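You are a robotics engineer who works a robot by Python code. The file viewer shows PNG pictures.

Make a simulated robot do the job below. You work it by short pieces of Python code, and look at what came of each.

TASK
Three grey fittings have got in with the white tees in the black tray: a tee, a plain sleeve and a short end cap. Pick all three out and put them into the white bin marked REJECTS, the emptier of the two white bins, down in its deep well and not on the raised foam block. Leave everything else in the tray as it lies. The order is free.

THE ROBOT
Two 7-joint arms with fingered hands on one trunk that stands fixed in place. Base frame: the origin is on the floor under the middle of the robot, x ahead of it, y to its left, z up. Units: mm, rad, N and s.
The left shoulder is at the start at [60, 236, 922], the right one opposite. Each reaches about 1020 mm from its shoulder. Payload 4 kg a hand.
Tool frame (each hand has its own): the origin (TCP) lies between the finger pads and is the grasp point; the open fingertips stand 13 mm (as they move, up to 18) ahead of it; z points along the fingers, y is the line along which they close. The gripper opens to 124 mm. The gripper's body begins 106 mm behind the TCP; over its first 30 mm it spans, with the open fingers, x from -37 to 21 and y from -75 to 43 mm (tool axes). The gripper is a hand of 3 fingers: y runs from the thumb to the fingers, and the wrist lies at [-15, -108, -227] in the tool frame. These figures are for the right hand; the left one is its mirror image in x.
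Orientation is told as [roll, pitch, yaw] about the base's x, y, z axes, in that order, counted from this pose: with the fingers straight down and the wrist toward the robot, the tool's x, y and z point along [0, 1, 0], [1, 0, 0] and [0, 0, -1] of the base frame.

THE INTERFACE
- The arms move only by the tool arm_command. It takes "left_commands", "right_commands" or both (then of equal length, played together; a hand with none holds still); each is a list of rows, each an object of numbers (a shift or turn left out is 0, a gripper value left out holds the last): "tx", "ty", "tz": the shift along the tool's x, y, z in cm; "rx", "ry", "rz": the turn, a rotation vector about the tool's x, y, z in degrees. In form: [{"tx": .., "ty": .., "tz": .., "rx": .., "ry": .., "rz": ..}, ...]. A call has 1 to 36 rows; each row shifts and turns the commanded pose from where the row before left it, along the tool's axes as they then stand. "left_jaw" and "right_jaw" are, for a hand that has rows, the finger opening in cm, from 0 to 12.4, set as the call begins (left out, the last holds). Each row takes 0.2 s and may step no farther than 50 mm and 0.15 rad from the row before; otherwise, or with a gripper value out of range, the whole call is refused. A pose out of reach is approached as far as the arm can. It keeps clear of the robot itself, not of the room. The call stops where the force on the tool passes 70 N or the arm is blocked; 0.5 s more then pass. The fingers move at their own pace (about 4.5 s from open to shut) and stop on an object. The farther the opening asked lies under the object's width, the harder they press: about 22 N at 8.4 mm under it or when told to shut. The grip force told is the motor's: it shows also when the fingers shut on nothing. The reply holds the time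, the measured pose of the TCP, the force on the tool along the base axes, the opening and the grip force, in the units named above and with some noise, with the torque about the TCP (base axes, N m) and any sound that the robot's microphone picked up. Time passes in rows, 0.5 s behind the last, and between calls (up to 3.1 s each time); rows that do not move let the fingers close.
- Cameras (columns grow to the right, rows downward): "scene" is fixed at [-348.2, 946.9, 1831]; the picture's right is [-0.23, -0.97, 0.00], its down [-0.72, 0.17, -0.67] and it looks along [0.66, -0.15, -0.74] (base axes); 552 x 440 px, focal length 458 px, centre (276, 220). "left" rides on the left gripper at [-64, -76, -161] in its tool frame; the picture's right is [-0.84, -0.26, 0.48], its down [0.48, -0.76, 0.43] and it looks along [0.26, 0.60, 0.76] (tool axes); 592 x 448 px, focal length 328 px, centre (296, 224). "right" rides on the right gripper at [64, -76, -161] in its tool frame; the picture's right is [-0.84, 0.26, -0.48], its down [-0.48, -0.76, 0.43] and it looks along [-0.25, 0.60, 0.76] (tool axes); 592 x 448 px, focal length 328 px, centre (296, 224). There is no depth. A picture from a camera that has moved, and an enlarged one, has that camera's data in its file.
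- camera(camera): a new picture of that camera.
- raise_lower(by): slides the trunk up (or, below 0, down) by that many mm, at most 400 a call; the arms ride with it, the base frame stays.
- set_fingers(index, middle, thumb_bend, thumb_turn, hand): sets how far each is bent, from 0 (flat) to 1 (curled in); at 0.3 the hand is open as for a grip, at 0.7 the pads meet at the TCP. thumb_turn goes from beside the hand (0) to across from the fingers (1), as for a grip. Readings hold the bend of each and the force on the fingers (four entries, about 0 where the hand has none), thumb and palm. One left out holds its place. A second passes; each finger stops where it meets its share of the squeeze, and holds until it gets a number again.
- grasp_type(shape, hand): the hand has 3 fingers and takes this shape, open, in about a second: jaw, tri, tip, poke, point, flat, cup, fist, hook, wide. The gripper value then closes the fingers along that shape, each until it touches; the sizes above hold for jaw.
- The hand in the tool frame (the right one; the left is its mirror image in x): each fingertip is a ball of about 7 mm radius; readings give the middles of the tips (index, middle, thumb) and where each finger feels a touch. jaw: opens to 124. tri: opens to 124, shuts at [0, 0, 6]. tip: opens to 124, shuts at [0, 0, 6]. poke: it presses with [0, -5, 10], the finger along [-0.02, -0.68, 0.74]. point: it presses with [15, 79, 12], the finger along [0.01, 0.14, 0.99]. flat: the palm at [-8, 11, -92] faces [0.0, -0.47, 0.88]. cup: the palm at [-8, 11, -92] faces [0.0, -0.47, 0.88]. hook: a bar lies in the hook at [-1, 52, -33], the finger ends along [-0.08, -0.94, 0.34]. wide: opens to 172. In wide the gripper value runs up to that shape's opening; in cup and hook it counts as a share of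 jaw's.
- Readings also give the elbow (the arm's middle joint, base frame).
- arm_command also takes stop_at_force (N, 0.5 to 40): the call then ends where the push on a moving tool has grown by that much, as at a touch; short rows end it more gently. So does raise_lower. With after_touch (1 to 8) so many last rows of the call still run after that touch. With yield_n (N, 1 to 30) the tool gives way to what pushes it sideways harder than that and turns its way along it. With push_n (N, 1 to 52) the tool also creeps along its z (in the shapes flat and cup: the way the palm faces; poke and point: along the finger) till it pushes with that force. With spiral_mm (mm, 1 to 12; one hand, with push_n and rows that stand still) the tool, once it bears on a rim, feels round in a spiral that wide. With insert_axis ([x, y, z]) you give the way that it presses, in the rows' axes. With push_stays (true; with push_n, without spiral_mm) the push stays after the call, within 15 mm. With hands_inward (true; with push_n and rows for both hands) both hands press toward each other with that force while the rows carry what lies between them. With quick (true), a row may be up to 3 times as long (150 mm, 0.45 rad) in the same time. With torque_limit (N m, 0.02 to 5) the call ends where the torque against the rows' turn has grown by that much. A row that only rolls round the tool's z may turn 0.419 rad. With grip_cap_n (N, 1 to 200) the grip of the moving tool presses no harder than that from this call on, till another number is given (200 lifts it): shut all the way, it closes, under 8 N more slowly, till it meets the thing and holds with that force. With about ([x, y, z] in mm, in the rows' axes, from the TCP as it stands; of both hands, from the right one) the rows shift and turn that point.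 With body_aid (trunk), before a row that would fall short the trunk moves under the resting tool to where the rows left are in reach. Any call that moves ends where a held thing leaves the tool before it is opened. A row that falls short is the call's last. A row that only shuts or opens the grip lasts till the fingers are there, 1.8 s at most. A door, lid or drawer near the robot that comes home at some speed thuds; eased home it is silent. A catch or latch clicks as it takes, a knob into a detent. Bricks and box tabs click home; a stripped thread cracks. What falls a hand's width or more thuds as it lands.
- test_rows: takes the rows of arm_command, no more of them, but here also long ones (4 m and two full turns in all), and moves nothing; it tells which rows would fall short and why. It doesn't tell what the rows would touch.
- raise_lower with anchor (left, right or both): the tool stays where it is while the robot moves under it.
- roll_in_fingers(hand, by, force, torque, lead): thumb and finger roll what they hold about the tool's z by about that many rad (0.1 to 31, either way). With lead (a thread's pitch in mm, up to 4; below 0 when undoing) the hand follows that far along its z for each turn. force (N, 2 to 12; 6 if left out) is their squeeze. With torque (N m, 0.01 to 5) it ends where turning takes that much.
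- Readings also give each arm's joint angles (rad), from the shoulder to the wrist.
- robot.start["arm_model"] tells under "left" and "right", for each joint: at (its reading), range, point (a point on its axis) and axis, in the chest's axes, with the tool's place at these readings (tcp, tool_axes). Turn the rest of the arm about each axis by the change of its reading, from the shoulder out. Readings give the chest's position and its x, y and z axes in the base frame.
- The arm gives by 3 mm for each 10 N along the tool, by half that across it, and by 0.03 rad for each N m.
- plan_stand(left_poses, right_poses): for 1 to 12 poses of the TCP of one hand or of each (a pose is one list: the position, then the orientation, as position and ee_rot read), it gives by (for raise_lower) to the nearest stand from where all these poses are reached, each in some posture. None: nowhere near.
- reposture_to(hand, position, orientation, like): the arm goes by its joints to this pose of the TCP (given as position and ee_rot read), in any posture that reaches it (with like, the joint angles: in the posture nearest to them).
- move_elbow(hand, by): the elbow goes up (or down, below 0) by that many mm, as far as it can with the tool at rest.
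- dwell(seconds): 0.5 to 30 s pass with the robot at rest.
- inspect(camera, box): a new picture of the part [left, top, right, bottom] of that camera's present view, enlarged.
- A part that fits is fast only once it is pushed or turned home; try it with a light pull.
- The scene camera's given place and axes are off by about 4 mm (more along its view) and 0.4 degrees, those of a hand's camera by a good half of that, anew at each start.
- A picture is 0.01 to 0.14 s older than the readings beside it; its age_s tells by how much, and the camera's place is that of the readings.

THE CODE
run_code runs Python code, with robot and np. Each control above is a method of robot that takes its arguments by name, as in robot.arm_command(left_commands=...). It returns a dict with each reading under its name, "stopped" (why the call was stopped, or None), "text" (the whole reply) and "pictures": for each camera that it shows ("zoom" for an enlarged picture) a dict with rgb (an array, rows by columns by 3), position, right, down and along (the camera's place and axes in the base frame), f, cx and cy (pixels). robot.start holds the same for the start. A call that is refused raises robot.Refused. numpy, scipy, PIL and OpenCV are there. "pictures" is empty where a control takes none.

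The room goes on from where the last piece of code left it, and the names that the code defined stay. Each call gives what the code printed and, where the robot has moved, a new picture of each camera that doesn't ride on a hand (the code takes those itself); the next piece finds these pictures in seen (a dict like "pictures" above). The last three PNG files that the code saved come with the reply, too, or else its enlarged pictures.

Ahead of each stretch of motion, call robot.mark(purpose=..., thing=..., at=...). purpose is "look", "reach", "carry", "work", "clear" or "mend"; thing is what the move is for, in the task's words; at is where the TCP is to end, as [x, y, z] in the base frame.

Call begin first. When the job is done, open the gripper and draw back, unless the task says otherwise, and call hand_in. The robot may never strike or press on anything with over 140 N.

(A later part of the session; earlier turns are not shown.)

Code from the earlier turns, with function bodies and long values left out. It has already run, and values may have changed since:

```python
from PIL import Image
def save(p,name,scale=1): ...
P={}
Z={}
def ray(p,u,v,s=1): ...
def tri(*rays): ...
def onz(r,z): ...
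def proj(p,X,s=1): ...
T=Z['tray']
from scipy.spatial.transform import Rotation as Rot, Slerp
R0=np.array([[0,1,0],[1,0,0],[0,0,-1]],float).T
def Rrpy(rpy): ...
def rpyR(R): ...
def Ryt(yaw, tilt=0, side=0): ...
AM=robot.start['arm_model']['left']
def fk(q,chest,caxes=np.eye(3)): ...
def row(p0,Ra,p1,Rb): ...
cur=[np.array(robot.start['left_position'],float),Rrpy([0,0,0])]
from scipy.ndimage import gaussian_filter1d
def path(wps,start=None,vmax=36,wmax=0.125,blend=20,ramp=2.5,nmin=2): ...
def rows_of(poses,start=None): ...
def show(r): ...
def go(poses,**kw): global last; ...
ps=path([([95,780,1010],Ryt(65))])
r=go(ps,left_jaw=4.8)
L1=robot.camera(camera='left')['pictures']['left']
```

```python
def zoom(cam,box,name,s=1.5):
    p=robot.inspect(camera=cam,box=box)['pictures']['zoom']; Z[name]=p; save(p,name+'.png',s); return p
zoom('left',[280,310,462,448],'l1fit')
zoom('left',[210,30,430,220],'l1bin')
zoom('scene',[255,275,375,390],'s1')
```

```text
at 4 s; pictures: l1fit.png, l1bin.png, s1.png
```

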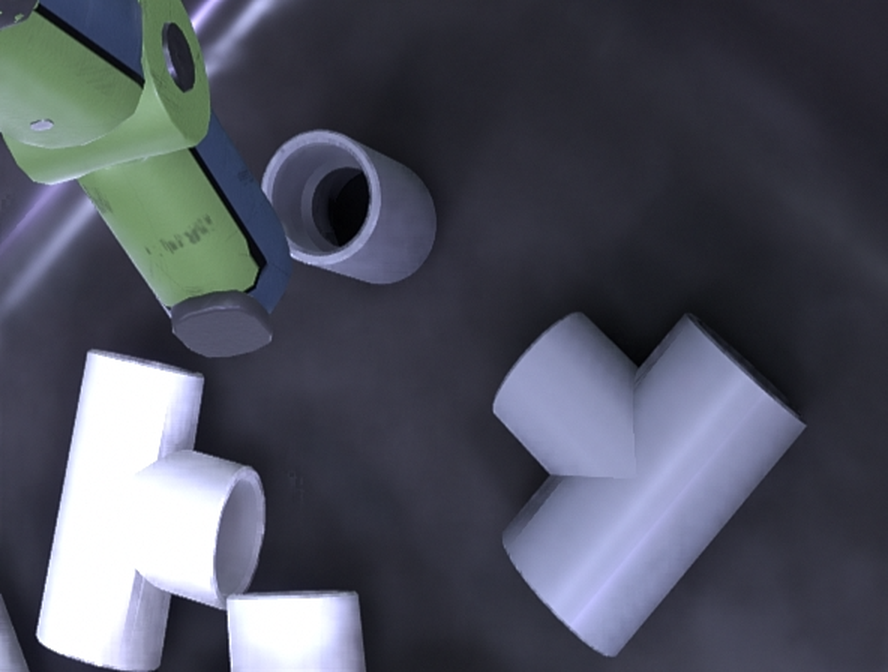

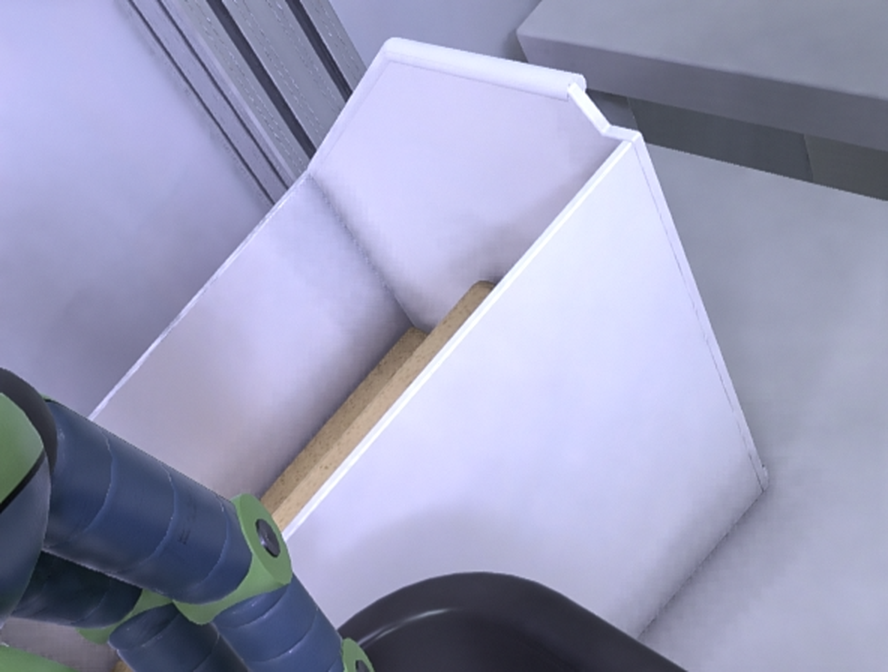

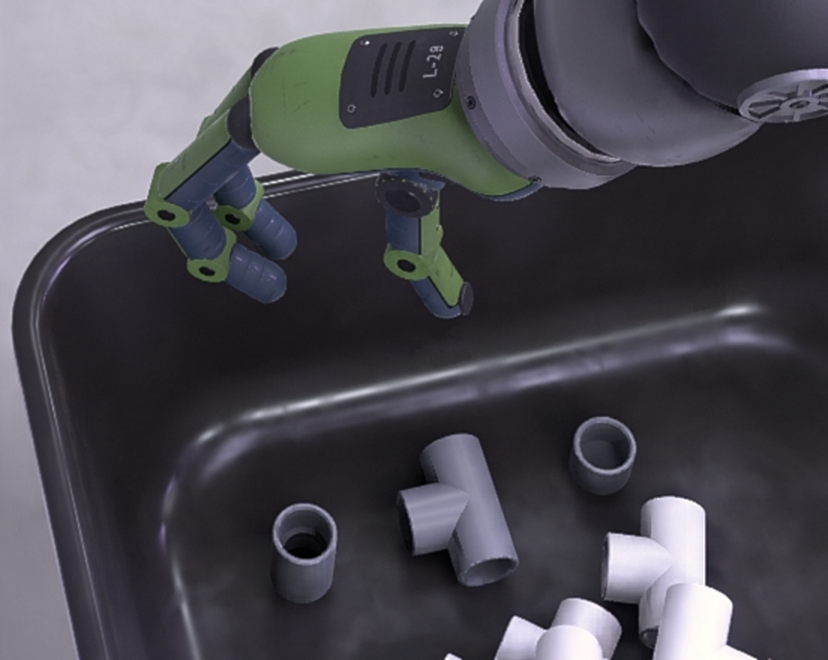

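```python
from scipy.optimize import least_squares
S0=robot.start; r1=last
def tips(r,h='left'): 
    R=Rrpy(r[h+'_ee_rot']); return np.array(r[h+'_position'])+np.array(r[h+'_fingertips'])@R.T
def corr(p,c):
    A=np.array([p['right'],p['down'],p['along']]).T
    A2=A@Rot.from_rotvec(np.radians(c[3:])).as_matrix()
    q=dict(p); q['position']=np.array(p['position'])+A@c[:3]; q['right'],q['down'],q['along']=A2.T; return q
def isscene(p): return p['position'][2]>1800
known=[(Z['s1'],1.5,(279,242),tips(r1)[0]),(Z['s1'],1.5,(268,284),tips(r1)[1]),(Z['s1'],1.5,(449,299),tips(r1)[2]),
(Z['lh'],1.5,(137,355),tips(S0)[0]),(Z['lh'],1.5,(98,360),tips(S0)[1]),(Z['lh'],1.5,(268,599),tips(S0)[2]),
(Z['rh'],1.5,(262,399),tips(S0,'right')[0]),(Z['rh'],1.5,(300,395),tips(S0,'right')[1]),(Z['rh'],1.5,(470,567),tips(S0,'right')[2]),
(L1,2,(607,514),tips(r1)[0]),(P['left'],2,(577,424),tips(S0)[0]),(P['left'],2,(537,447),tips(S0)[1])]
feat={
'tabc':[(Z['tray'],1.5,(514,18)),(Z['ltab'],1.5,(797,336))],
'tabc2':[(Z['bin'],1.5,(149,108)),(Z['lbin'],1.5,(316,121))],
'tape1':[(Z['tray'],1.5,(190,25)),(Z['ltab'],1.5,(122,574))],
'tape2':[(Z['lh'],1.5,(63,498)),(Z['ltab'],1.5,(711,247))],
'backtop':[(Z['bin'],1.5,(535,49)),(Z['lbin'],1.5,(440,157)),(Z['l1bin'],1.5,(640,132))],
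'sidetop':[(Z['bin'],1.5,(336,70)),(Z['lbin'],1.5,(135,291)),(Z['l1bin'],1.5,(392,47))],
'fronttop':[(Z['bin'],1.5,(153,197)),(Z['lbin'],1.5,(112,443)),(Z['l1bin'],1.5,(309,174))],
'well':[(Z['bin'],1.5,(211,279)),(Z['lbin'],1.5,(365,445)),(Z['l1bin'],1.5,(413,326))],
'foam':[(Z['bin'],1.5,(353,190)),(Z['lbin'],1.5,(402,352)),(Z['l1bin'],1.5,(480,282))],
'sleevetop':[(Z['fit'],1.5,(175,313)),(Z['l1fit'],1.5,(321,197))],
'teeapex':[(Z['fit'],1.5,(409,257)),(Z['l1fit'],1.5,(636,478))],
}
names=list(feat)
X0=np.array([tri(*[ray(p,*uv,s) for p,s,uv in feat[n]])[0] for n in names])
def res(x):
    cs,cl=x[:6],x[6:12]; X=x[12:].reshape(-1,3); e=list(cs/[3,3,6,.3,.3,.3])+list(cl/[1.7,1.7,3,.17,.17,.17])
    def one(p,s,uv,Xp,sig):
        q=corr(p,cs if isscene(p) else cl); d=(Xp-q['position'])@q['along']
        return list((proj(q,Xp,s)-uv)/s/q['f']*d/sig)
    for p,s,uv,Xp in known: e+=one(p,s,uv,Xp,1.0)
    for n,Xp in zip(names,X):
        for p,s,uv in feat[n]: e+=one(p,s,uv,Xp,0.5 if n in('sleevetop','teeapex','captop') else 1.5)
    return np.array(e)
sol=least_squares(res,np.r_[np.zeros(12),X0.ravel()])
CS,CL=sol.x[:6],sol.x[6:12]
print(np.round(CS,2).tolist(),np.round(CL,2).tolist()); print(sol.fun)
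for n,a,b in zip(names,X0,sol.x[12:].reshape(-1,3)): print(n,a,b)
def C(p): return corr(p,CS if isscene(p) else CL)
for z in [880,910,940]:
    print(z,[onz(ray(C(T),u,v,1.5),z)[:2] for u,v in [(90,257),(480,177),(33,330),(93,655),(570,215),(800,650)]])
    print('   ',[onz(ray(C(Z['ltray']),u,v,1.5),z)[:2] for u,v in [(65,410),(400,270),(670,400),(810,670)]])
    print('   ',[onz(ray(C(L1),u,v,2),z)[:2] for u,v in [(750,420),(1180,687),(392,637),(165,892)]])
```

```text
[-5.32, 1.6, -3.7, 0.1, 0.5, -0.0] [0.58, -2.56, -1.18, 0.12, 0.24, -0.27]
[-1.8  0.5 -0.6  0.3  1.7 -0.   0.3 -1.5 -0.4  0.7  1.4 -1.6 -0.8  0.2
  0.1 -0.6 -2.2 -1.5 -0.8  0.5  0.3  0.7 -0.4  0.2  1.   0.   0.1  0.5
 -0.1 -0.9 -0.9 -0.5 -0.5  1.1 -0.   0.6 -0.  -0.   0.   0.   0.1  0.3
 -0.2 -0.2 -0.  -0.   0.   0.  -0.1 -0.3  0.2  0.3 -0.2 -0.3 -0.1  0.7
  0.7 -0.  -0.   0.4  0.2  0.3  0.2 -0.6 -0.1  0.1  0.4  0.8  0.5 -0.8
  0.   0.2  0.2  0.4  0.3 -0.5 -0.1  0.1  0.2  0.6  0.4 -0.6  0.3  0.1
 -0.  -0.3  1.   0.3 -0.2 -0.9]
tabc [501.1 336.4 698.7] [498.5 330.2 704.4]
tabc2 [ 498.3 1282.   709.9] [ 499.7 1276.3  706.8]
tape1 [564.5 668.7 704.7] [562.9 661.8 707.8]
tape2 [573.4 339.  689.5] [567.6 334.2 699.3]
backtop [333.8 971.8 912.1] [334.4 967.7 913.5]
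sidetop [ 334.7 1099.6  926.8] [ 335.3 1095.5  927.6]
fronttop [ 330.5 1241.3  830.6] [ 331.7 1236.7  830.7]
well [ 328.2 1231.6  715.4] [ 329.7 1226.6  715.7]
foam [ 324.5 1113.4  800.5] [ 325.7 1109.   801.1]
sleevetop [ 69.3 801.4 861.1] [ 70.9 799.8 858.1]
teeapex [ 74.2 733.2 853. ] [ 76.  730.9 847.9]
880 [array([216.3, 841.1]), array([216.7, 522.1]), array([165.8, 895. ]), array([-64. , 900.8]), array([167.3, 467.5]), array([-163.8,  466.1])]
    [array([193.9, 692.1]), array([193.7, 559.6]), array([131.5, 501.6]), array([ 62.5, 503. ])]
    [array([196.1, 862.7]), array([195.3, 671.5]), array([-30.3, 953.1]), array([-230.8,  956.6])]
910 [array([198.4, 844.6]), array([198.8, 535.7]), array([149.6, 896.8]), array([-73. , 902.4]), array([151. , 482.7]), array([-169.7,  481.4])]
    [array([187.5, 679.2]), array([187.4, 554.9]), array([129. , 500.5]), array([ 64.3, 501.8])]
    [array([188.5, 844.3]), array([187.7, 672.7]), array([-14.7, 925.4]), array([-194.6,  928.5])]
940 [array([180.6, 848.1]), array([181. , 549.2]), array([133.3, 898.6]), array([-82.1, 904.1]), array([134.7, 498. ]), array([-175.6,  496.8])]
    [array([181.1, 666.3]), array([181. , 550.2]), array([126.5, 499.4]), array([ 66. , 500.6])]
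    [array([180.8, 825.9]), array([180.1, 674. ]), array([  0.9, 897.7]), array([-158.3,  900.5])]
at 4 s; pictures: none, as the robot has not moved
```

```python
import cv2
Fc=C(Z['fit']); Lc=C(Z['l1fit'])
def circ(c,ax,r,n=48):
    ax=np.array(ax,float)/np.linalg.norm(ax); a=np.cross(ax,[0.3,0.5,0.81]);a/=np.linalg.norm(a);b=np.cross(ax,a)
    t=np.linspace(0,2*np.pi,n); return np.array(c)+r*(np.outer(np.cos(t),a)+np.outer(np.sin(t),b))
def overlay(p,curves,name,s=1.5):
    im=np.array(Image.fromarray(p['rgb'].astype(np.uint8)).resize((int(p['rgb'].shape[1]*s),int(p['rgb'].shape[0]*s)),Image.LANCZOS))
    q=C(p)
    for c in curves:
        uv=np.array([proj(q,X,s)-0.5 for X in c]); cv2.polylines(im,[(uv*16).astype(np.int32)],False,(255,60,0),1,cv2.LINE_AA,4)
    Image.fromarray(im).save(name)
print('sleeve d',np.linalg.norm(onz(ray(Fc,129,313,1.5),858)-onz(ray(Fc,221,313,1.5),858)))
for z in [812,816,820,824]: print(z,'sleeve base',onz(ray(Fc,171,369,1.5),z),onz(ray(Lc,382,223,1.5),z),'cap base',onz(ray(Fc,600,216,1.5),z))
for z in [836,840,844,848]: print(z,'cap top',onz(ray(Fc,605,187,1.5),z))
def tee(c,a,hl=28.5,bl=28.5,r=13.4):
    u=np.array([np.cos(a),np.sin(a),0]);v=np.array([-u[1],u[0],0]);c=np.array(c,float)
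    return [circ(c+hl*u,u,r),circ(c-hl*u,u,r),circ(c+bl*v,v,r),np.array([c+[0,0,r],c+[0,0,r]+bl*v])]
cv=[circ([70.9,799.8,858],[0,0,1],13.4),circ([70.9,799.8,818],[0,0,1],13.4)]+tee([76,730.9,834],0.0)
overlay(Z['fit'],cv,'o1.png');overlay(Z['l1fit'],cv,'o2.png')
```

```text
sleeve d 24.82392879584023
812 sleeve base [ 75.5 798.  812. ] [ 69.2 802.9 812. ] cap base [ 91.2 665.9 812. ]
816 sleeve base [ 73.8 798.6 816. ] [ 69.8 801.6 816. ] cap base [ 89.4 667.  816. ]
820 sleeve base [ 72.1 799.3 820. ] [ 70.3 800.3 820. ] cap base [ 87.7 668.2 820. ]
824 sleeve base [ 70.4 799.9 824. ] [ 70.9 799.  824. ] cap base [ 86.  669.3 824. ]
836 cap top [ 88.7 668.4 836. ]
840 cap top [ 87.  669.5 840. ]
844 cap top [ 85.2 670.6 844. ]
848 cap top [ 83.5 671.8 848. ]
at 4 s; pictures: o1.png, o2.png
```

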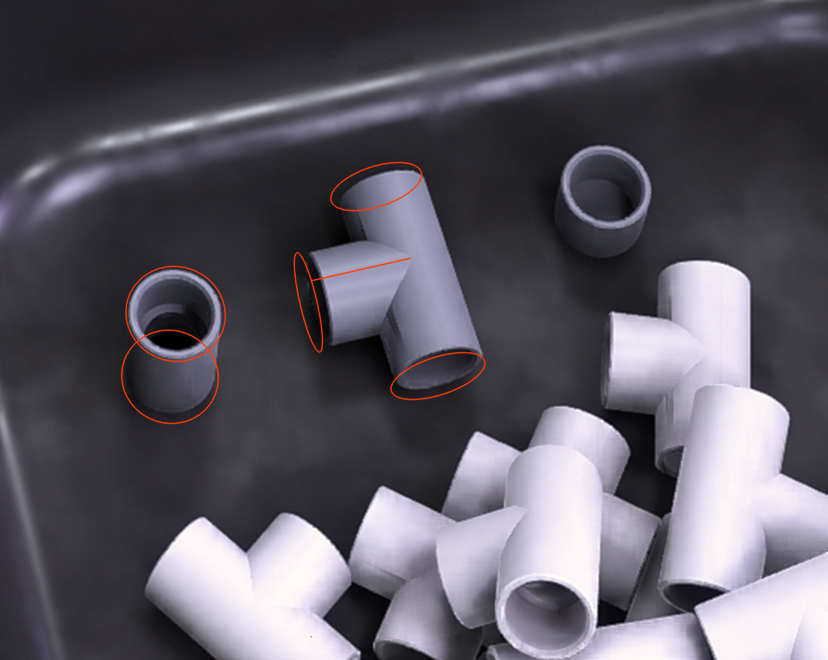

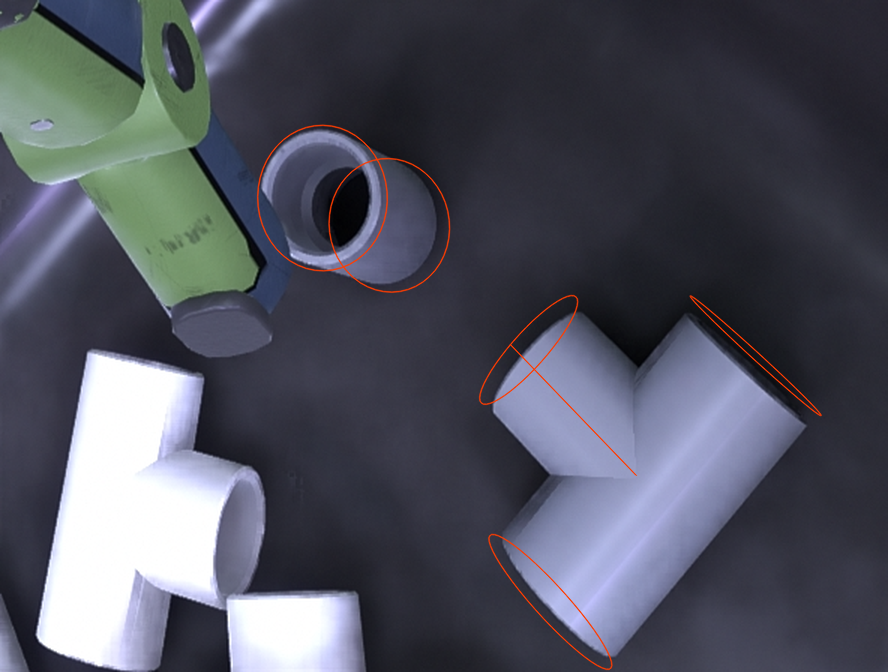

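```python
def totool(r,rr):
    R=Rrpy(r['left_ee_rot']); return R.T@(rr[0]-np.array(r['left_position'])),R.T@rr[1]
def onx(rr,x): o,d=rr; return o+d*(x-o[0])/d[0]
for n,a,b in [('th dist',(632,642),(407,265)),('th mid',(556,574),(402,200)),('f dist',(594,441),(208,270)),('f mid',(540,366),(166,214))]:
    ra=totool(r1,ray(C(L1),*a,2)); rb=totool(r1,ray(C(Z['s1']),*b,1.5))
    m=np.array([-1,1,1]); print(n,tri(ra,(rb[0]*m,rb[1]*m)))
for n,a,x in [('th dist',(670,828),-9),('th mid',(571,717),-12),('f dist',(563,377),-17),('f mid',(516,328),-20)]:
    print('open',n,onx(totool(S0,ray(C(P['left']),*a,2)),x))
# top-down map of the tray floor
q=C(Z['tray']); xs=np.arange(190,-90,-1/3); ys=np.arange(910,580,-1/3)
XX,YY=np.meshgrid(xs,ys,indexing='ij'); V=np.stack([XX,YY,np.full_like(XX,836)],-1)-q['position']
d=V@q['along']; u=q['cx']+q['f']*(V@q['right'])/d-.5; v=q['cy']+q['f']*(V@q['down'])/d-.5
im=cv2.remap(Z['tray']['rgb'].astype(np.uint8),u.astype(np.float32),v.astype(np.float32),cv2.INTER_CUBIC)
for x in range(-50,190,50): cv2.line(im,(0,(190-x)*3),(2000,(190-x)*3),(0,160,0),1); cv2.putText(im,str(x),(2,(190-x)*3-3),0,.5,(0,255,0))
for y in range(600,910,50): cv2.line(im,((910-y)*3,0),((910-y)*3,2000),(0,160,0),1); cv2.putText(im,str(y),((910-y)*3+2,14),0,.5,(0,255,0))
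Image.fromarray(im).save('top.png')
zoom('scene',[320,195,552,330],'arm')
```

```text
th dist (array([-10.4, -18.5, -20.5]), [4.1, 4.1])
th mid (array([-10.5, -13.5, -57.1]), [6.0, 6.0])
f dist (array([-14.4,  51.1,  -3.7]), [1.6, 1.6])
f mid (array([-12.6,  66.7, -29.7]), [3.1, 3.1])
open th dist [ -9.  -57.4 -19.6]
open th mid [-12.  -40.6 -56.8]
open f dist [-17.   70.3 -18. ]
open f mid [-20.   62.4 -51.3]
at 4 s; pictures: top.png, arm.png
```

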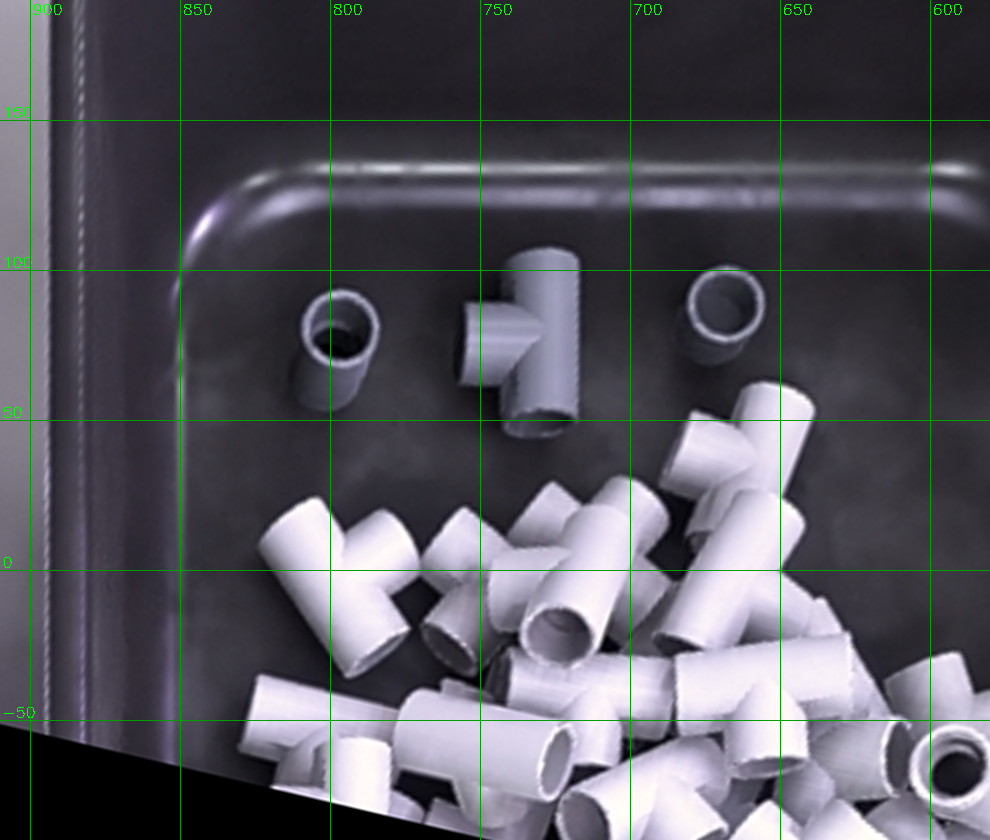

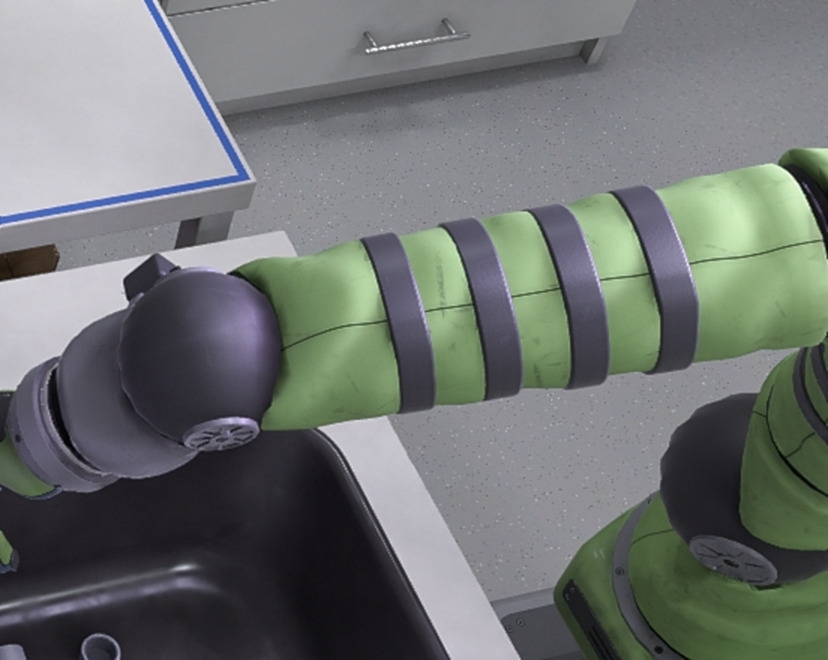

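```python
for n,a,b,w in [('th dist',(632,642),(407,265),19),('th mid',(556,574),(402,200),25),('idx dist',(594,441),(232,218),17)]:
    ra=totool(r1,ray(C(L1),*a,2)); rb=totool(r1,ray(C(Z['s1']),*b,1.5))
    for ww in [w-4,w,w+4]:
        print(n,ww,tri((ra[0]+[ww/2,0,0],ra[1]),(rb[0]-[ww/2,0,0],rb[1])))
for x in [-15,-18,-21,-24,-27]:
    print(x,'idx dist',onx(totool(r1,ray(C(L1),594,441,2)),x),'idx mid',onx(totool(r1,ray(C(L1),540,366,2)),x),'open',onx(totool(S0,ray(C(P['left']),563,377,2)),x),onx(totool(S0,ray(C(P['left']),516,328,2)),x))
for x in [15,18,21,24]:
    print(x,'mid dist',onx(totool(r1,ray(C(Z['s1']),208,270,1.5)),x),'mid mid',onx(totool(r1,ray(C(Z['s1']),166,214,1.5)),x),'mcp',onx(totool(r1,ray(C(Z['s1']),247,125,1.5)),x-10))
pts,ax,tcp,TR=fk(r1['left_joint angles'],r1['chest position'],r1['chest axes'])
print(np.array(pts),tcp)
W=pts[5]
cv=[circ(W+ax[4]*d,ax[4],r) for d,r in [(40,42),(100,42),(200,42),(300,42)]]+[circ(W-ax[6]*d,ax[6],r) for d,r in [(40,42),(90,40)]]
overlay(Z['arm'],cv,'o1.png')
```

```text
th dist 15 (array([ -4.6, -17.5, -14.1]), [1.0, 1.0])
th dist 19 (array([ -4.1, -18.2, -17.7]), [1.7, 1.7])
th dist 23 (array([ -3.7, -18.9, -21.3]), [2.4, 2.4])
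th mid 21 (array([ -6.4, -13.8, -55.9]), [2.0, 2.0])
th mid 25 (array([ -6.1, -14.6, -58.8]), [2.9, 2.9])
th mid 29 (array([ -5.8, -15.4, -61.8]), [3.7, 3.7])
idx dist 13 (array([-11.7,  46.1,  -9.7]), [0.9, 0.9])
idx dist 17 (array([-11.1,  45. , -12.6]), [2.0, 2.0])
idx dist 21 (array([-10.5,  43.9, -15.5]), [3.1, 3.1])
-15 idx dist [-15.   52.3  -0.8] idx mid [-15.   66.7 -27.6] open [-15.   76.2 -12.1] [-15.   77.1 -39.3]
-18 idx dist [-18.   44.8 -10.2] idx mid [-18.   58.3 -35.4] open [-18.   67.4 -20.9] [-18.   68.3 -46.5]
-21 idx dist [-21.   37.3 -19.6] idx mid [-21.   49.9 -43.3] open [-21.   58.7 -29.6] [-21.   59.5 -53.7]
-24 idx dist [-24.   29.8 -29. ] idx mid [-24.   41.6 -51.1] open [-24.   50.  -38.4] [-24.   50.8 -60.9]
-27 idx dist [-27.   22.3 -38.4] idx mid [-27.   33.2 -58.9] open [-27.   41.3 -47.1] [-27.  42. -68.]
15 mid dist [15.  51.2 -7.9] mid mid [ 15.   66.2 -39.9] mcp [  5.   41.1 -87.9]
18 mid dist [ 18.   50.7 -13.2] mid mid [ 18.   65.5 -45.1] mcp [  8.   40.6 -92.6]
21 mid dist [ 21.   50.1 -18.5] mid mid [ 21.   64.9 -50.2] mcp [ 11.   40.2 -97.3]
24 mid dist [ 24.   49.6 -23.8] mid mid [ 24.   64.2 -55.3] mcp [  14.    39.7 -102. ]
[[  60.7  176.6  760.3]
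 [  60.7  235.6  921.9]
 [  31.3  250.7 1036.5]
 [ -31.   324.5 1300.4]
 [ -16.   448.7 1305. ]
 [  33.7  686.9 1237.2]
 [  51.9  725.  1181.5]] [  94.   778.  1010.8]
at 4 s; pictures: o1.png
```

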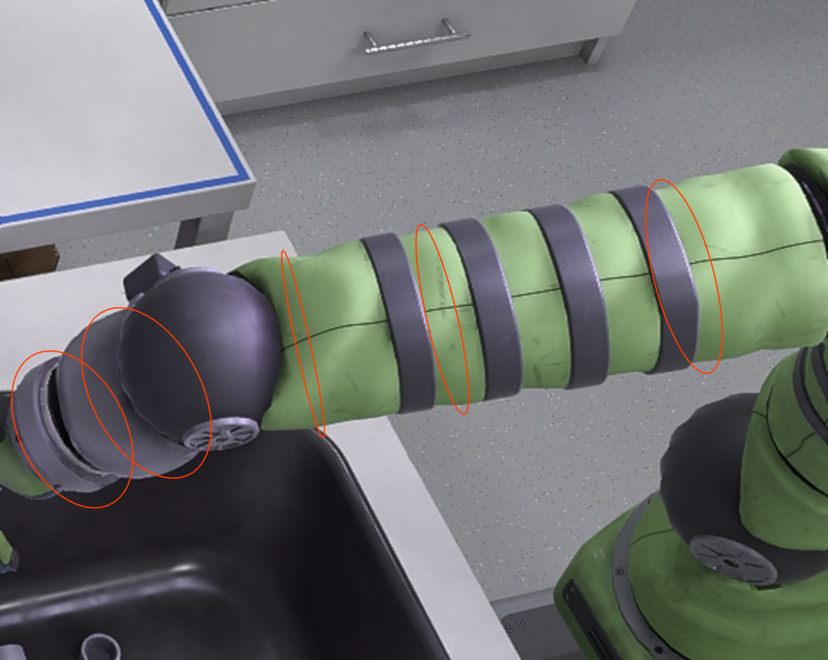

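```python
from scipy.spatial import cKDTree
def rrect(x0,x1,y0,y1,r,z,st=3):
    pts=[]
    for cx,cy,a in [(x1-r,y1-r,0),(x0+r,y1-r,90),(x0+r,y0+r,180),(x1-r,y0+r,270)]:
        t=np.radians(a+np.linspace(0,90,28)); pts+= [[cx+r*np.cos(k),cy+r*np.sin(k),z] for k in t]
    for x in np.arange(x0+r,x1-r,st): pts+=[[x,y0,z],[x,y1,z]]
    for y in np.arange(y0+r,y1-r,st): pts+=[[x0,y,z],[x1,y,z]]
    return pts
tr=[]
for z in np.arange(826,941,3):
    i=np.interp(z,[826,836,848,940],[62,50,44,18]); tr+=rrect(-380+i,181-i,499+i,900-i,45,z)
for i in range(0,19,3): tr+=rrect(-380+i,181-i,499+i,900-i,60-i,941)
bn=[[x,y,z] for x in np.arange(25,336,3) for y in (967,972) for z in np.arange(915,780,-3)]
bn+=[[x,y,z] for x in (24,32,329,337) for y in np.arange(968,1238,3) for z in np.arange(np.interp(y,[968,980,990,1097,1237],[915,915,932,932,833]),716,-3)]
bn+=[[x,np.interp(z,[716,831],[1226,1236]),z] for x in np.arange(25,336,3) for z in np.arange(832,716,-3)]
fo=[[x,1110,z] for x in np.arange(30,330,3) for z in np.arange(802,716,-3)]+[[x,y,802] for x in np.arange(30,330,3) for y in np.arange(975,1110,3)]
OB={'tray':cKDTree(tr),'bin':cKDTree(bn),'foam':cKDTree(fo)}
def caps(a,b,r0,r1,n=8): return [list(np.array(a)+(np.array(b)-a)*t)+[r0+(r1-r0)*t] for t in np.linspace(0,1,n)]
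Wt=np.array([15,-108,-227.])
HM={'idx':caps([-8.5,31,5.5],[-10,47,-11],7.5,9.5)+caps([-10,47,-11],[-10,61,-39],9.5,11)+caps([-10,61,-39],[-10,38,-88],11,11),
'mid':caps([8.3,31,5],[10,50,-12],7.5,9.5)+caps([10,50,-12],[10,65,-43],9.5,11)+caps([10,65,-43],[10,40,-92],11,11),
'th':caps([0,-30,6.6],[-4,-18,-15],8,10)+caps([-4,-18,-15],[-6,-14,-55],10,14)+caps([-6,-14,-55],[-8,-40,-120],16,18),
'palm':caps([5,25,-100],[10,-50,-150],26,32),
'wrist':caps(Wt,Wt+np.array([0,.6,.8])*75,42,42),'cam':[[-68,-86,-173,24]]+caps([-68,-86,-173],[-20,-80,-190],12,12)}
HM={k:np.array(v,float) for k,v in HM.items()}
def clear(poses,zs,obj=None,lim=30):
    best={}
    for i,(p,R) in enumerate(poses):
        parts={k:(p+v[:,:3]@R.T,v[:,3]) for k,v in HM.items()}
        w=p+R@Wt; s=np.array([60.7,235.6,zs]); D=np.linalg.norm(w-s)
        if D>700:
            v=np.array(caps(w,(w+s)/2,41,43,60)+caps((w+s)/2,s,55,55,50)); parts['arm']=(v[:,:3],v[:,3])
        if obj is not None: v=np.array(obj,float); parts['obj']=(p+v[:,:3]@R.T,v[:,3])
        for k,(c,rr) in parts.items():
            for o,t in OB.items():
                d=(t.query(c)[0]-rr).min()
                if d<best.get((k,o),(lim,))[0]: best[(k,o)]=(round(float(d),1),i)
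    Ds=[np.linalg.norm(p+R@Wt-[60.7,235.6,zs]) for p,R in poses]
    return best,'reach',round(min(Ds)),round(max(Ds))
Rs=Ryt(48,18); dirs=np.array([np.cos(np.radians(48)),np.sin(np.radians(48)),0])
gs=np.array([70.9,799.8,843])-3.5*dirs-Rs@[0,0,5.7]
print(gs,clear(path([(gs+[0,0,45],Rs)])+[(gs,Rs)],922))
for zs in [1040,1080,1120,1160]:
  for x in [110,170,230,270]:
    bb=None
    for z in range(765,830,2):
      for t in range(8,28):
        R=Ryt(88,t); p=np.array([x,1156,z])
        if not 757<np.linalg.norm(p+R@Wt-[60.7,235.6,zs])<=766: continue
        b=clear([(p,R)],zs)
        if min([v[0] for k,v in b[0].items() if k[1]!='foam']+[99])>=10: bb=(z,t,b);break
      if bb:break
    print(zs,x,bb)
```

```text
[ 67.4 795.9 848.4] ({('idx', 'tray'): (23.7, 6), ('mid', 'tray'): (18.0, 6)}, 'reach', 471, 546)
1040 110 (793, 14, ({('idx', 'bin'): (22.1, 0), ('mid', 'bin'): (19.8, 0), ('th', 'foam'): (10.6, 0), ('wrist', 'bin'): (18.0, 0), ('arm', 'tray'): (11.3, 0)}, 'reach', 764, 764))
1040 170 (795, 15, ({('idx', 'bin'): (23.7, 0), ('mid', 'bin'): (21.2, 0), ('th', 'foam'): (10.8, 0), ('wrist', 'bin'): (27.6, 0), ('arm', 'tray'): (10.6, 0)}, 'reach', 765, 765))
1040 230 (801, 18, ({('idx', 'bin'): (27.6, 0), ('mid', 'bin'): (25.0, 0), ('th', 'foam'): (11.6, 0), ('wrist', 'bin'): (20.9, 0), ('cam', 'bin'): (12.4, 0), ('arm', 'tray'): (10.6, 0), ('arm', 'bin'): (28.2, 0)}, 'reach', 765, 765))
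1040 270 None
1080 110 (791, 15, ({('idx', 'bin'): (22.7, 0), ('mid', 'bin'): (20.3, 0), ('th', 'foam'): (10.8, 0), ('wrist', 'bin'): (17.5, 0), ('arm', 'tray'): (11.6, 0), ('arm', 'bin'): (28.5, 0)}, 'reach', 765, 765))
1080 170 (795, 16, ({('idx', 'bin'): (24.6, 0), ('mid', 'bin'): (22.2, 0), ('th', 'foam'): (11.0, 0), ('wrist', 'bin'): (23.8, 0), ('arm', 'tray'): (12.5, 0), ('arm', 'bin'): (29.2, 0)}, 'reach', 766, 766))
1080 230 (801, 20, ({('idx', 'bin'): (29.3, 0), ('mid', 'bin'): (26.6, 0), ('th', 'foam'): (12.1, 0), ('wrist', 'bin'): (13.3, 0), ('cam', 'bin'): (12.0, 0), ('arm', 'tray'): (11.3, 0), ('arm', 'bin'): (21.6, 0)}, 'reach', 763, 763))
1080 270 None
1120 110 (793, 17, ({('idx', 'bin'): (25.1, 0), ('mid', 'bin'): (22.7, 0), ('th', 'foam'): (11.3, 0), ('wrist', 'bin'): (17.3, 0), ('cam', 'bin'): (28.2, 0), ('arm', 'tray'): (11.6, 0), ('arm', 'bin'): (24.2, 0)}, 'reach', 765, 765))
1120 170 (799, 18, ({('idx', 'bin'): (27.3, 0), ('mid', 'bin'): (24.8, 0), ('th', 'foam'): (11.6, 0), ('wrist', 'bin'): (19.3, 0), ('cam', 'bin'): (27.4, 0), ('arm', 'tray'): (14.2, 0), ('arm', 'bin'): (26.6, 0)}, 'reach', 766, 766))
1120 230 (807, 22, ({('mid', 'bin'): (28.7, 0), ('th', 'foam'): (12.7, 0), ('wrist', 'bin'): (10.8, 0), ('cam', 'bin'): (12.2, 0), ('arm', 'tray'): (15.8, 0), ('arm', 'bin'): (21.0, 0)}, 'reach', 764, 764))
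1120 270 None
1160 110 (799, 20, ({('idx', 'bin'): (28.9, 0), ('mid', 'bin'): (26.3, 0), ('th', 'foam'): (12.2, 0), ('wrist', 'bin'): (11.7, 0), ('cam', 'bin'): (21.1, 0), ('arm', 'tray'): (10.8, 0), ('arm', 'bin'): (19.6, 0)}, 'reach', 765, 765))
1160 170 (805, 21, ({('mid', 'bin'): (27.9, 0), ('th', 'foam'): (12.4, 0), ('wrist', 'bin'): (12.9, 0), ('cam', 'bin'): (20.5, 0), ('arm', 'tray'): (13.3, 0), ('arm', 'bin'): (22.3, 0)}, 'reach', 766, 766))
1160 230 (819, 24, ({('th', 'foam'): (13.4, 0), ('wrist', 'bin'): (14.0, 0), ('cam', 'bin'): (13.6, 0), ('arm', 'tray'): (24.2, 0), ('arm', 'bin'): (26.5, 0)}, 'reach', 766, 766))
1160 270 None
at 4 s; pictures: none, as the robot has not moved
```

```python
Rs=Ryt(52,18); dirs=np.array([np.cos(np.radians(52)),np.sin(np.radians(52)),0])
gs=np.array([70.9,799.8,843])-3.5*dirs-Rs@[0,0,5.7]
ps=path([(gs+[0,0,42],Rs)],vmax=30)
print(clear(ps+[(gs,Rs)],922),robot.test_rows(left_commands=rows_of(ps))['text'])
robot.mark(purpose='reach',thing='grey plain sleeve',at=gs.round(1).tolist())
r2=go(ps)
L2=robot.camera(camera='left')['pictures']['left']; save(L2,'L2.png',2)
zoom('left',[250,230,450,400],'l2fit')
zoom('scene',[255,305,375,400],'s2')
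```

```text
({('mid', 'tray'): (16.8, 7), ('idx', 'tray'): (23.5, 7)}, 'reach', 460, 547) every row is in reach
left fingertips at the last pose, as now bent (base frame): [[92.0, 814.0, 896.0], [78.0, 824.0, 896.0], [49.0, 773.0, 875.0]]
t 5.7 stopped None
  left_position [65.5, 792.7, 889.8]
  left_ee_rot [0.003, -0.309, 0.909]
  left_force [1.1, -0.3, -0.6]
  left_moment [0.01, -0.01, -0.01]
  left_gripper_width 47.0
  left_grasp_force 0.1
  left_finger forces [0.0, 0.0, 0.0, 0.0, 0.1, 0.0]
  left_fingertips [[-8.5, 30.8, 5.8], [8.3, 30.8, 4.9], [0.9, -30.9, 7.2]]
  left_joint angles [0.141, -0.681, -1.211, 2.04, -0.003, 0.215, -0.895]
  left_elbow [-183.7, 346.5, 1218.7]
  chest position [1.1, 1.2, 921.7]
 * left joints allow a turn about the tool's z of [3.142, -0.873]
  aim [ 67.7 795.7 890.4] [-0.0, -0.314, 0.908]
at 6 s; pictures: scene, L2.png, l2fit.png, s2.png
```

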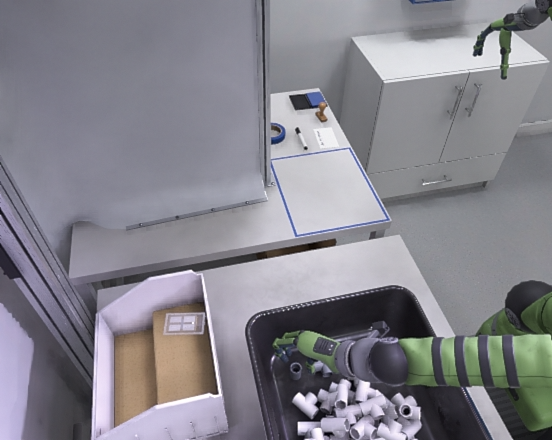

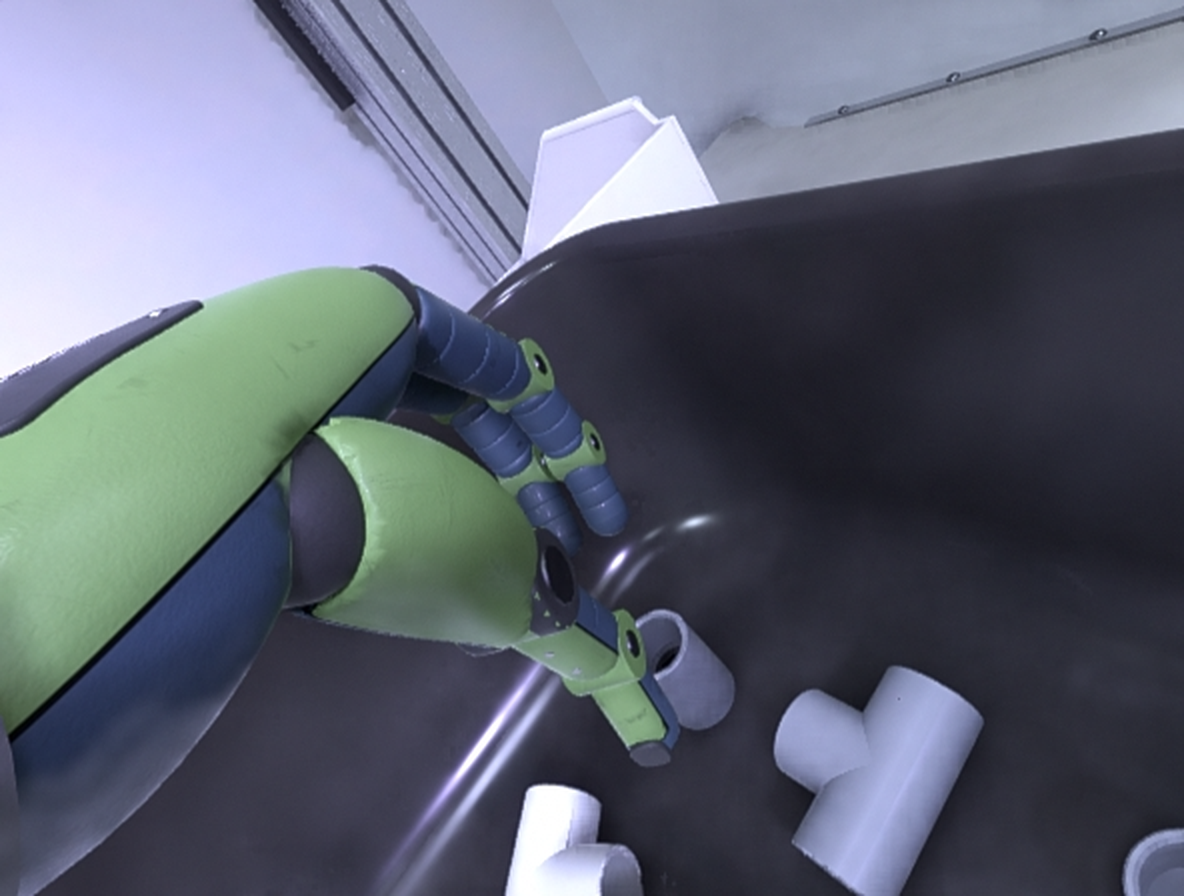

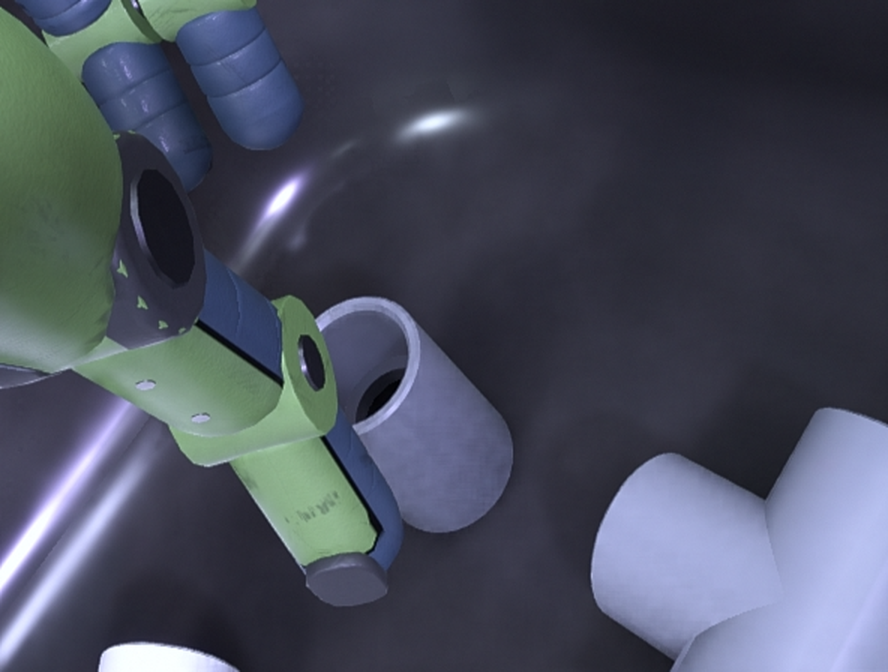

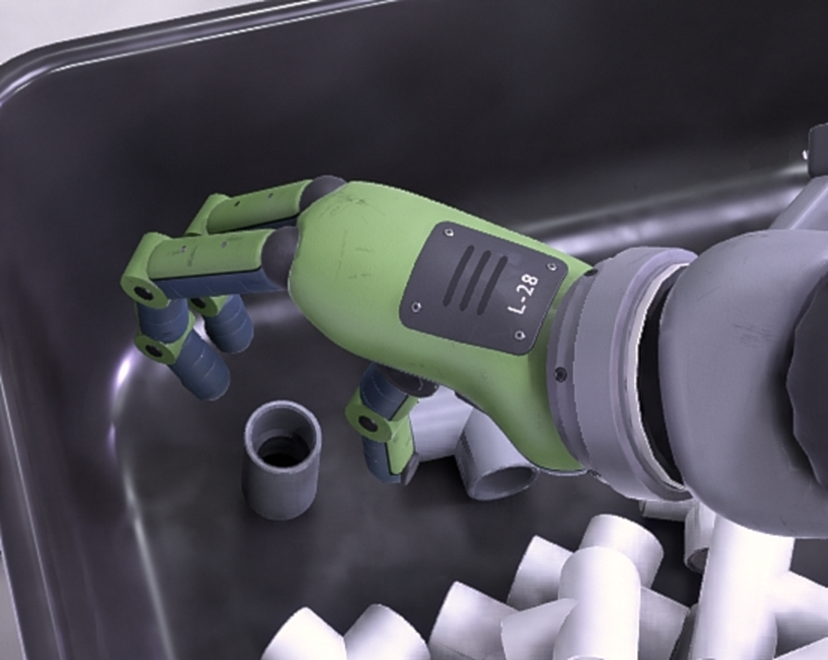

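```python
rr=robot.camera(camera='left'); print(rr['text']); print(rr['pictures']['left']['position'],L2['position'],np.array(r2['left_position'])+Rrpy(r2['left_ee_rot'])@[-64,-76,-161],cur[0]+cur[1]@[-64,-76,-161])
cv=[circ([70.9,799.8,858],[0,0,1],12.4),circ([70.9,799.8,823],[0,0,1],12.4)]+tee([76,730.9,835.5],0.0,26,25.5,12.4)+[circ([86.4,669.8,841.5],[0,0,1],12.4)]
overlay(Z['l2fit'],cv+[circ(t,t-L2['position'],7) for t in tips(r2)],'o1.png');overlay(Z['s2'],cv+[circ(t,t-Z['s2']['position'],7) for t in tips(r2)],'o2.png');overlay(L2,cv,'o3.png',2)
```

```text
taken
[  42.8  658.2 1020.3] [  42.8  658.2 1020.3] [  41.8  657.4 1019.9] [  43.   660.1 1020.1]
at 6 s; pictures: o1.png, o2.png, o3.png
```

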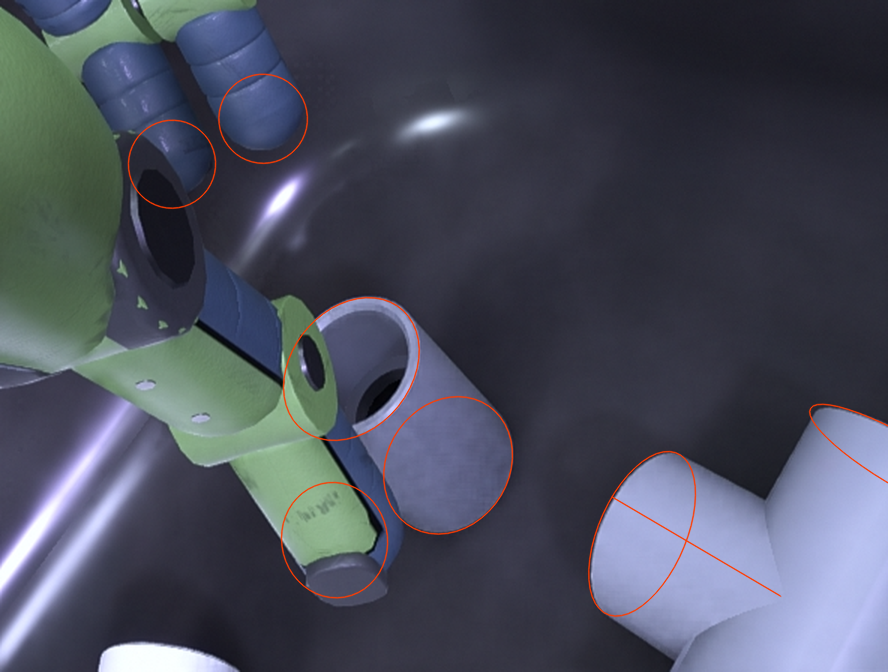

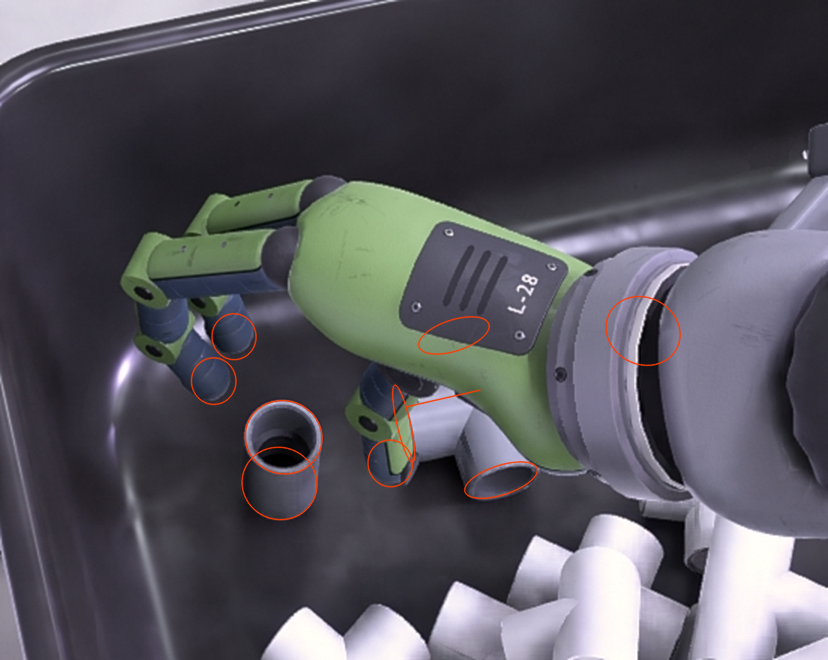

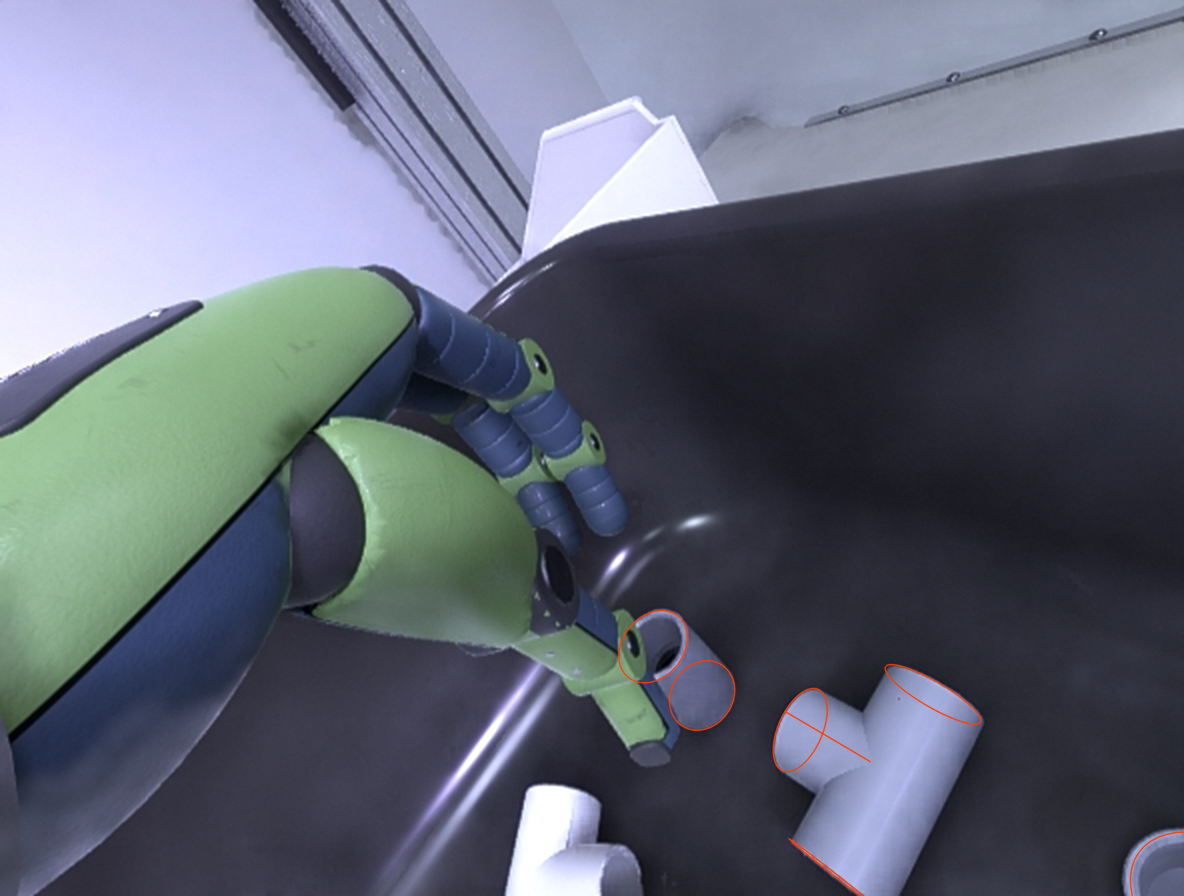

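```python
robot.mark(purpose='reach',thing='grey plain sleeve',at=gs.round(1).tolist())
r=go(path([(gs+0.8*dirs,Rs)],vmax=14,ramp=2))
if not r['stopped'] and max(r['left_finger forces'])<1 and np.linalg.norm(np.array(r['left_position'])-gs)<4:
    r=go([tuple(cur)],left_jaw=1.0,grip_cap_n=12)
    print(r['text'])
zoom('left',[230,200,430,400],'l3fit')
zoom('scene',[255,305,375,400],'s3')
```

```text
t 7.3 stopped None
  left_position [66.1, 794.4, 848.2]
  left_ee_rot [0.003, -0.309, 0.909]
  left_force [0.7, 0.1, -0.2]
  left_moment [0.0, 0.03, -0.03]
  left_gripper_width 47.0
  left_grasp_force 0.1
  left_finger forces [0.1, 0.1, 0.0, 0.0, 0.0, 0.0]
  left_fingertips [[-8.5, 30.8, 5.8], [8.3, 30.8, 4.9], [0.9, -30.9, 7.2]]
  left_joint angles [0.047, -0.716, -1.319, 2.077, -0.035, 0.131, -0.925]
  left_elbow [-194.1, 363.7, 1201.2]
  chest position [1.0, 1.2, 921.7]
 * left joints allow a turn about the tool's z of [3.142, -1.047]
  aim [ 68.2 796.3 848.4] [-0.0, -0.314, 0.908]
t 8.6 stopped None
  left_position [66.0, 794.3, 848.0]
  left_ee_rot [0.003, -0.307, 0.909]
  left_force [0.2, 0.7, -0.6]
  left_moment [-0.01, 0.0, -0.02]
  left_gripper_width 23.7
  left_grasp_force 12.1
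  left_finger forces [6.4, 5.0, 0.0, 0.0, 10.8, 0.1]
  left_fingertips [[-8.0, 18.8, 5.3], [8.7, 21.2, 5.1], [0.0, -16.5, 7.2]]
  left_joint angles [0.047, -0.716, -1.319, 2.077, -0.035, 0.131, -0.925]
  left_elbow [-194.1, 363.7, 1201.2]
  chest position [1.0, 1.2, 921.7]
 * left_mean force [0.14, 0.0, 0.16]
 * left_touch [[-6.0, 14.8, 4.4], [7.5, 15.9, 4.2], [0.3, -8.3, 1.2]]
 * right_mean force [0.16, 0.13, 0.06]
 * left joints allow a turn about the tool's z of [3.142, -1.047]
  aim [ 68.2 796.3 848.4] [-0.0, -0.314, 0.908]
t: 8.6
left_position: [66.0, 794.3, 848.0]
left_ee_rot: [0.003, -0.307, 0.909]
left_force: [0.2, 0.7, -0.6]
left_mean force: [0.14, 0.0, 0.16]
left_moment: [-0.01, 0.0, -0.02]
left_gripper_width: 23.7
left_grasp_force: 12.1
left_shape: jaw
left_bend: [0.62, 0.61, 0.63, 1.0]
left_finger forces: [6.4, 5.0, 0.0, 0.0, 10.8, 0.1]
left_fingertips: [[-8.0, 18.8, 5.3], [8.7, 21.2, 5.1], [0.0, -16.5, 7.2]]
left_touch: [[-6.0, 14.8, 4.4], [7.5, 15.9, 4.2], [0.3, -8.3, 1.2]]
left_joint angles: [0.047, -0.716, -1.319, 2.077, -0.035, 0.131, -0.925]
left_elbow: [-194.1, 363.7, 1201.2]
right_position: [697.0, 62.5, 1164.3]
right_ee_rot: [-0.001, 0.002, -0.001]
right_force: [0.0, -0.5, 0.1]
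right_mean force: [0.16, 0.13, 0.06]
right_moment: [-0.01, -0.03, 0.0]
right_gripper_width: 123.6
right_grasp_force: 0.0
right_shape: jaw
right_bend: [0.3, 0.3, 0.3, 0.98]
right_finger forces: [0.0, 0.0, 0.0, 0.0, 0.0, 0.0]
right_fingertips: [[7.5, 68.9, 4.9], [-8.9, 68.9, 5.5], [0.3, -68.5, 2.5]]
right_joint angles: [-0.831, 0.869, -0.553, 0.55, -0.169, 1.367, 0.426]
right_elbow: [296.0, -99.7, 1215.3]
left joints allow a turn about the tool's z of: [3.142, -1.047]
trunk travel left (down, up): [-285.0, 305.0]
chest position: [1.0, 1.2, 921.7]
chest axes: [[1.0, 0.0, -0.0005], [0.0, 1.0, -0.0015], [0.0005, 0.0015, 1.0]]
at 9 s; pictures: scene, l3fit.png, s3.png
```

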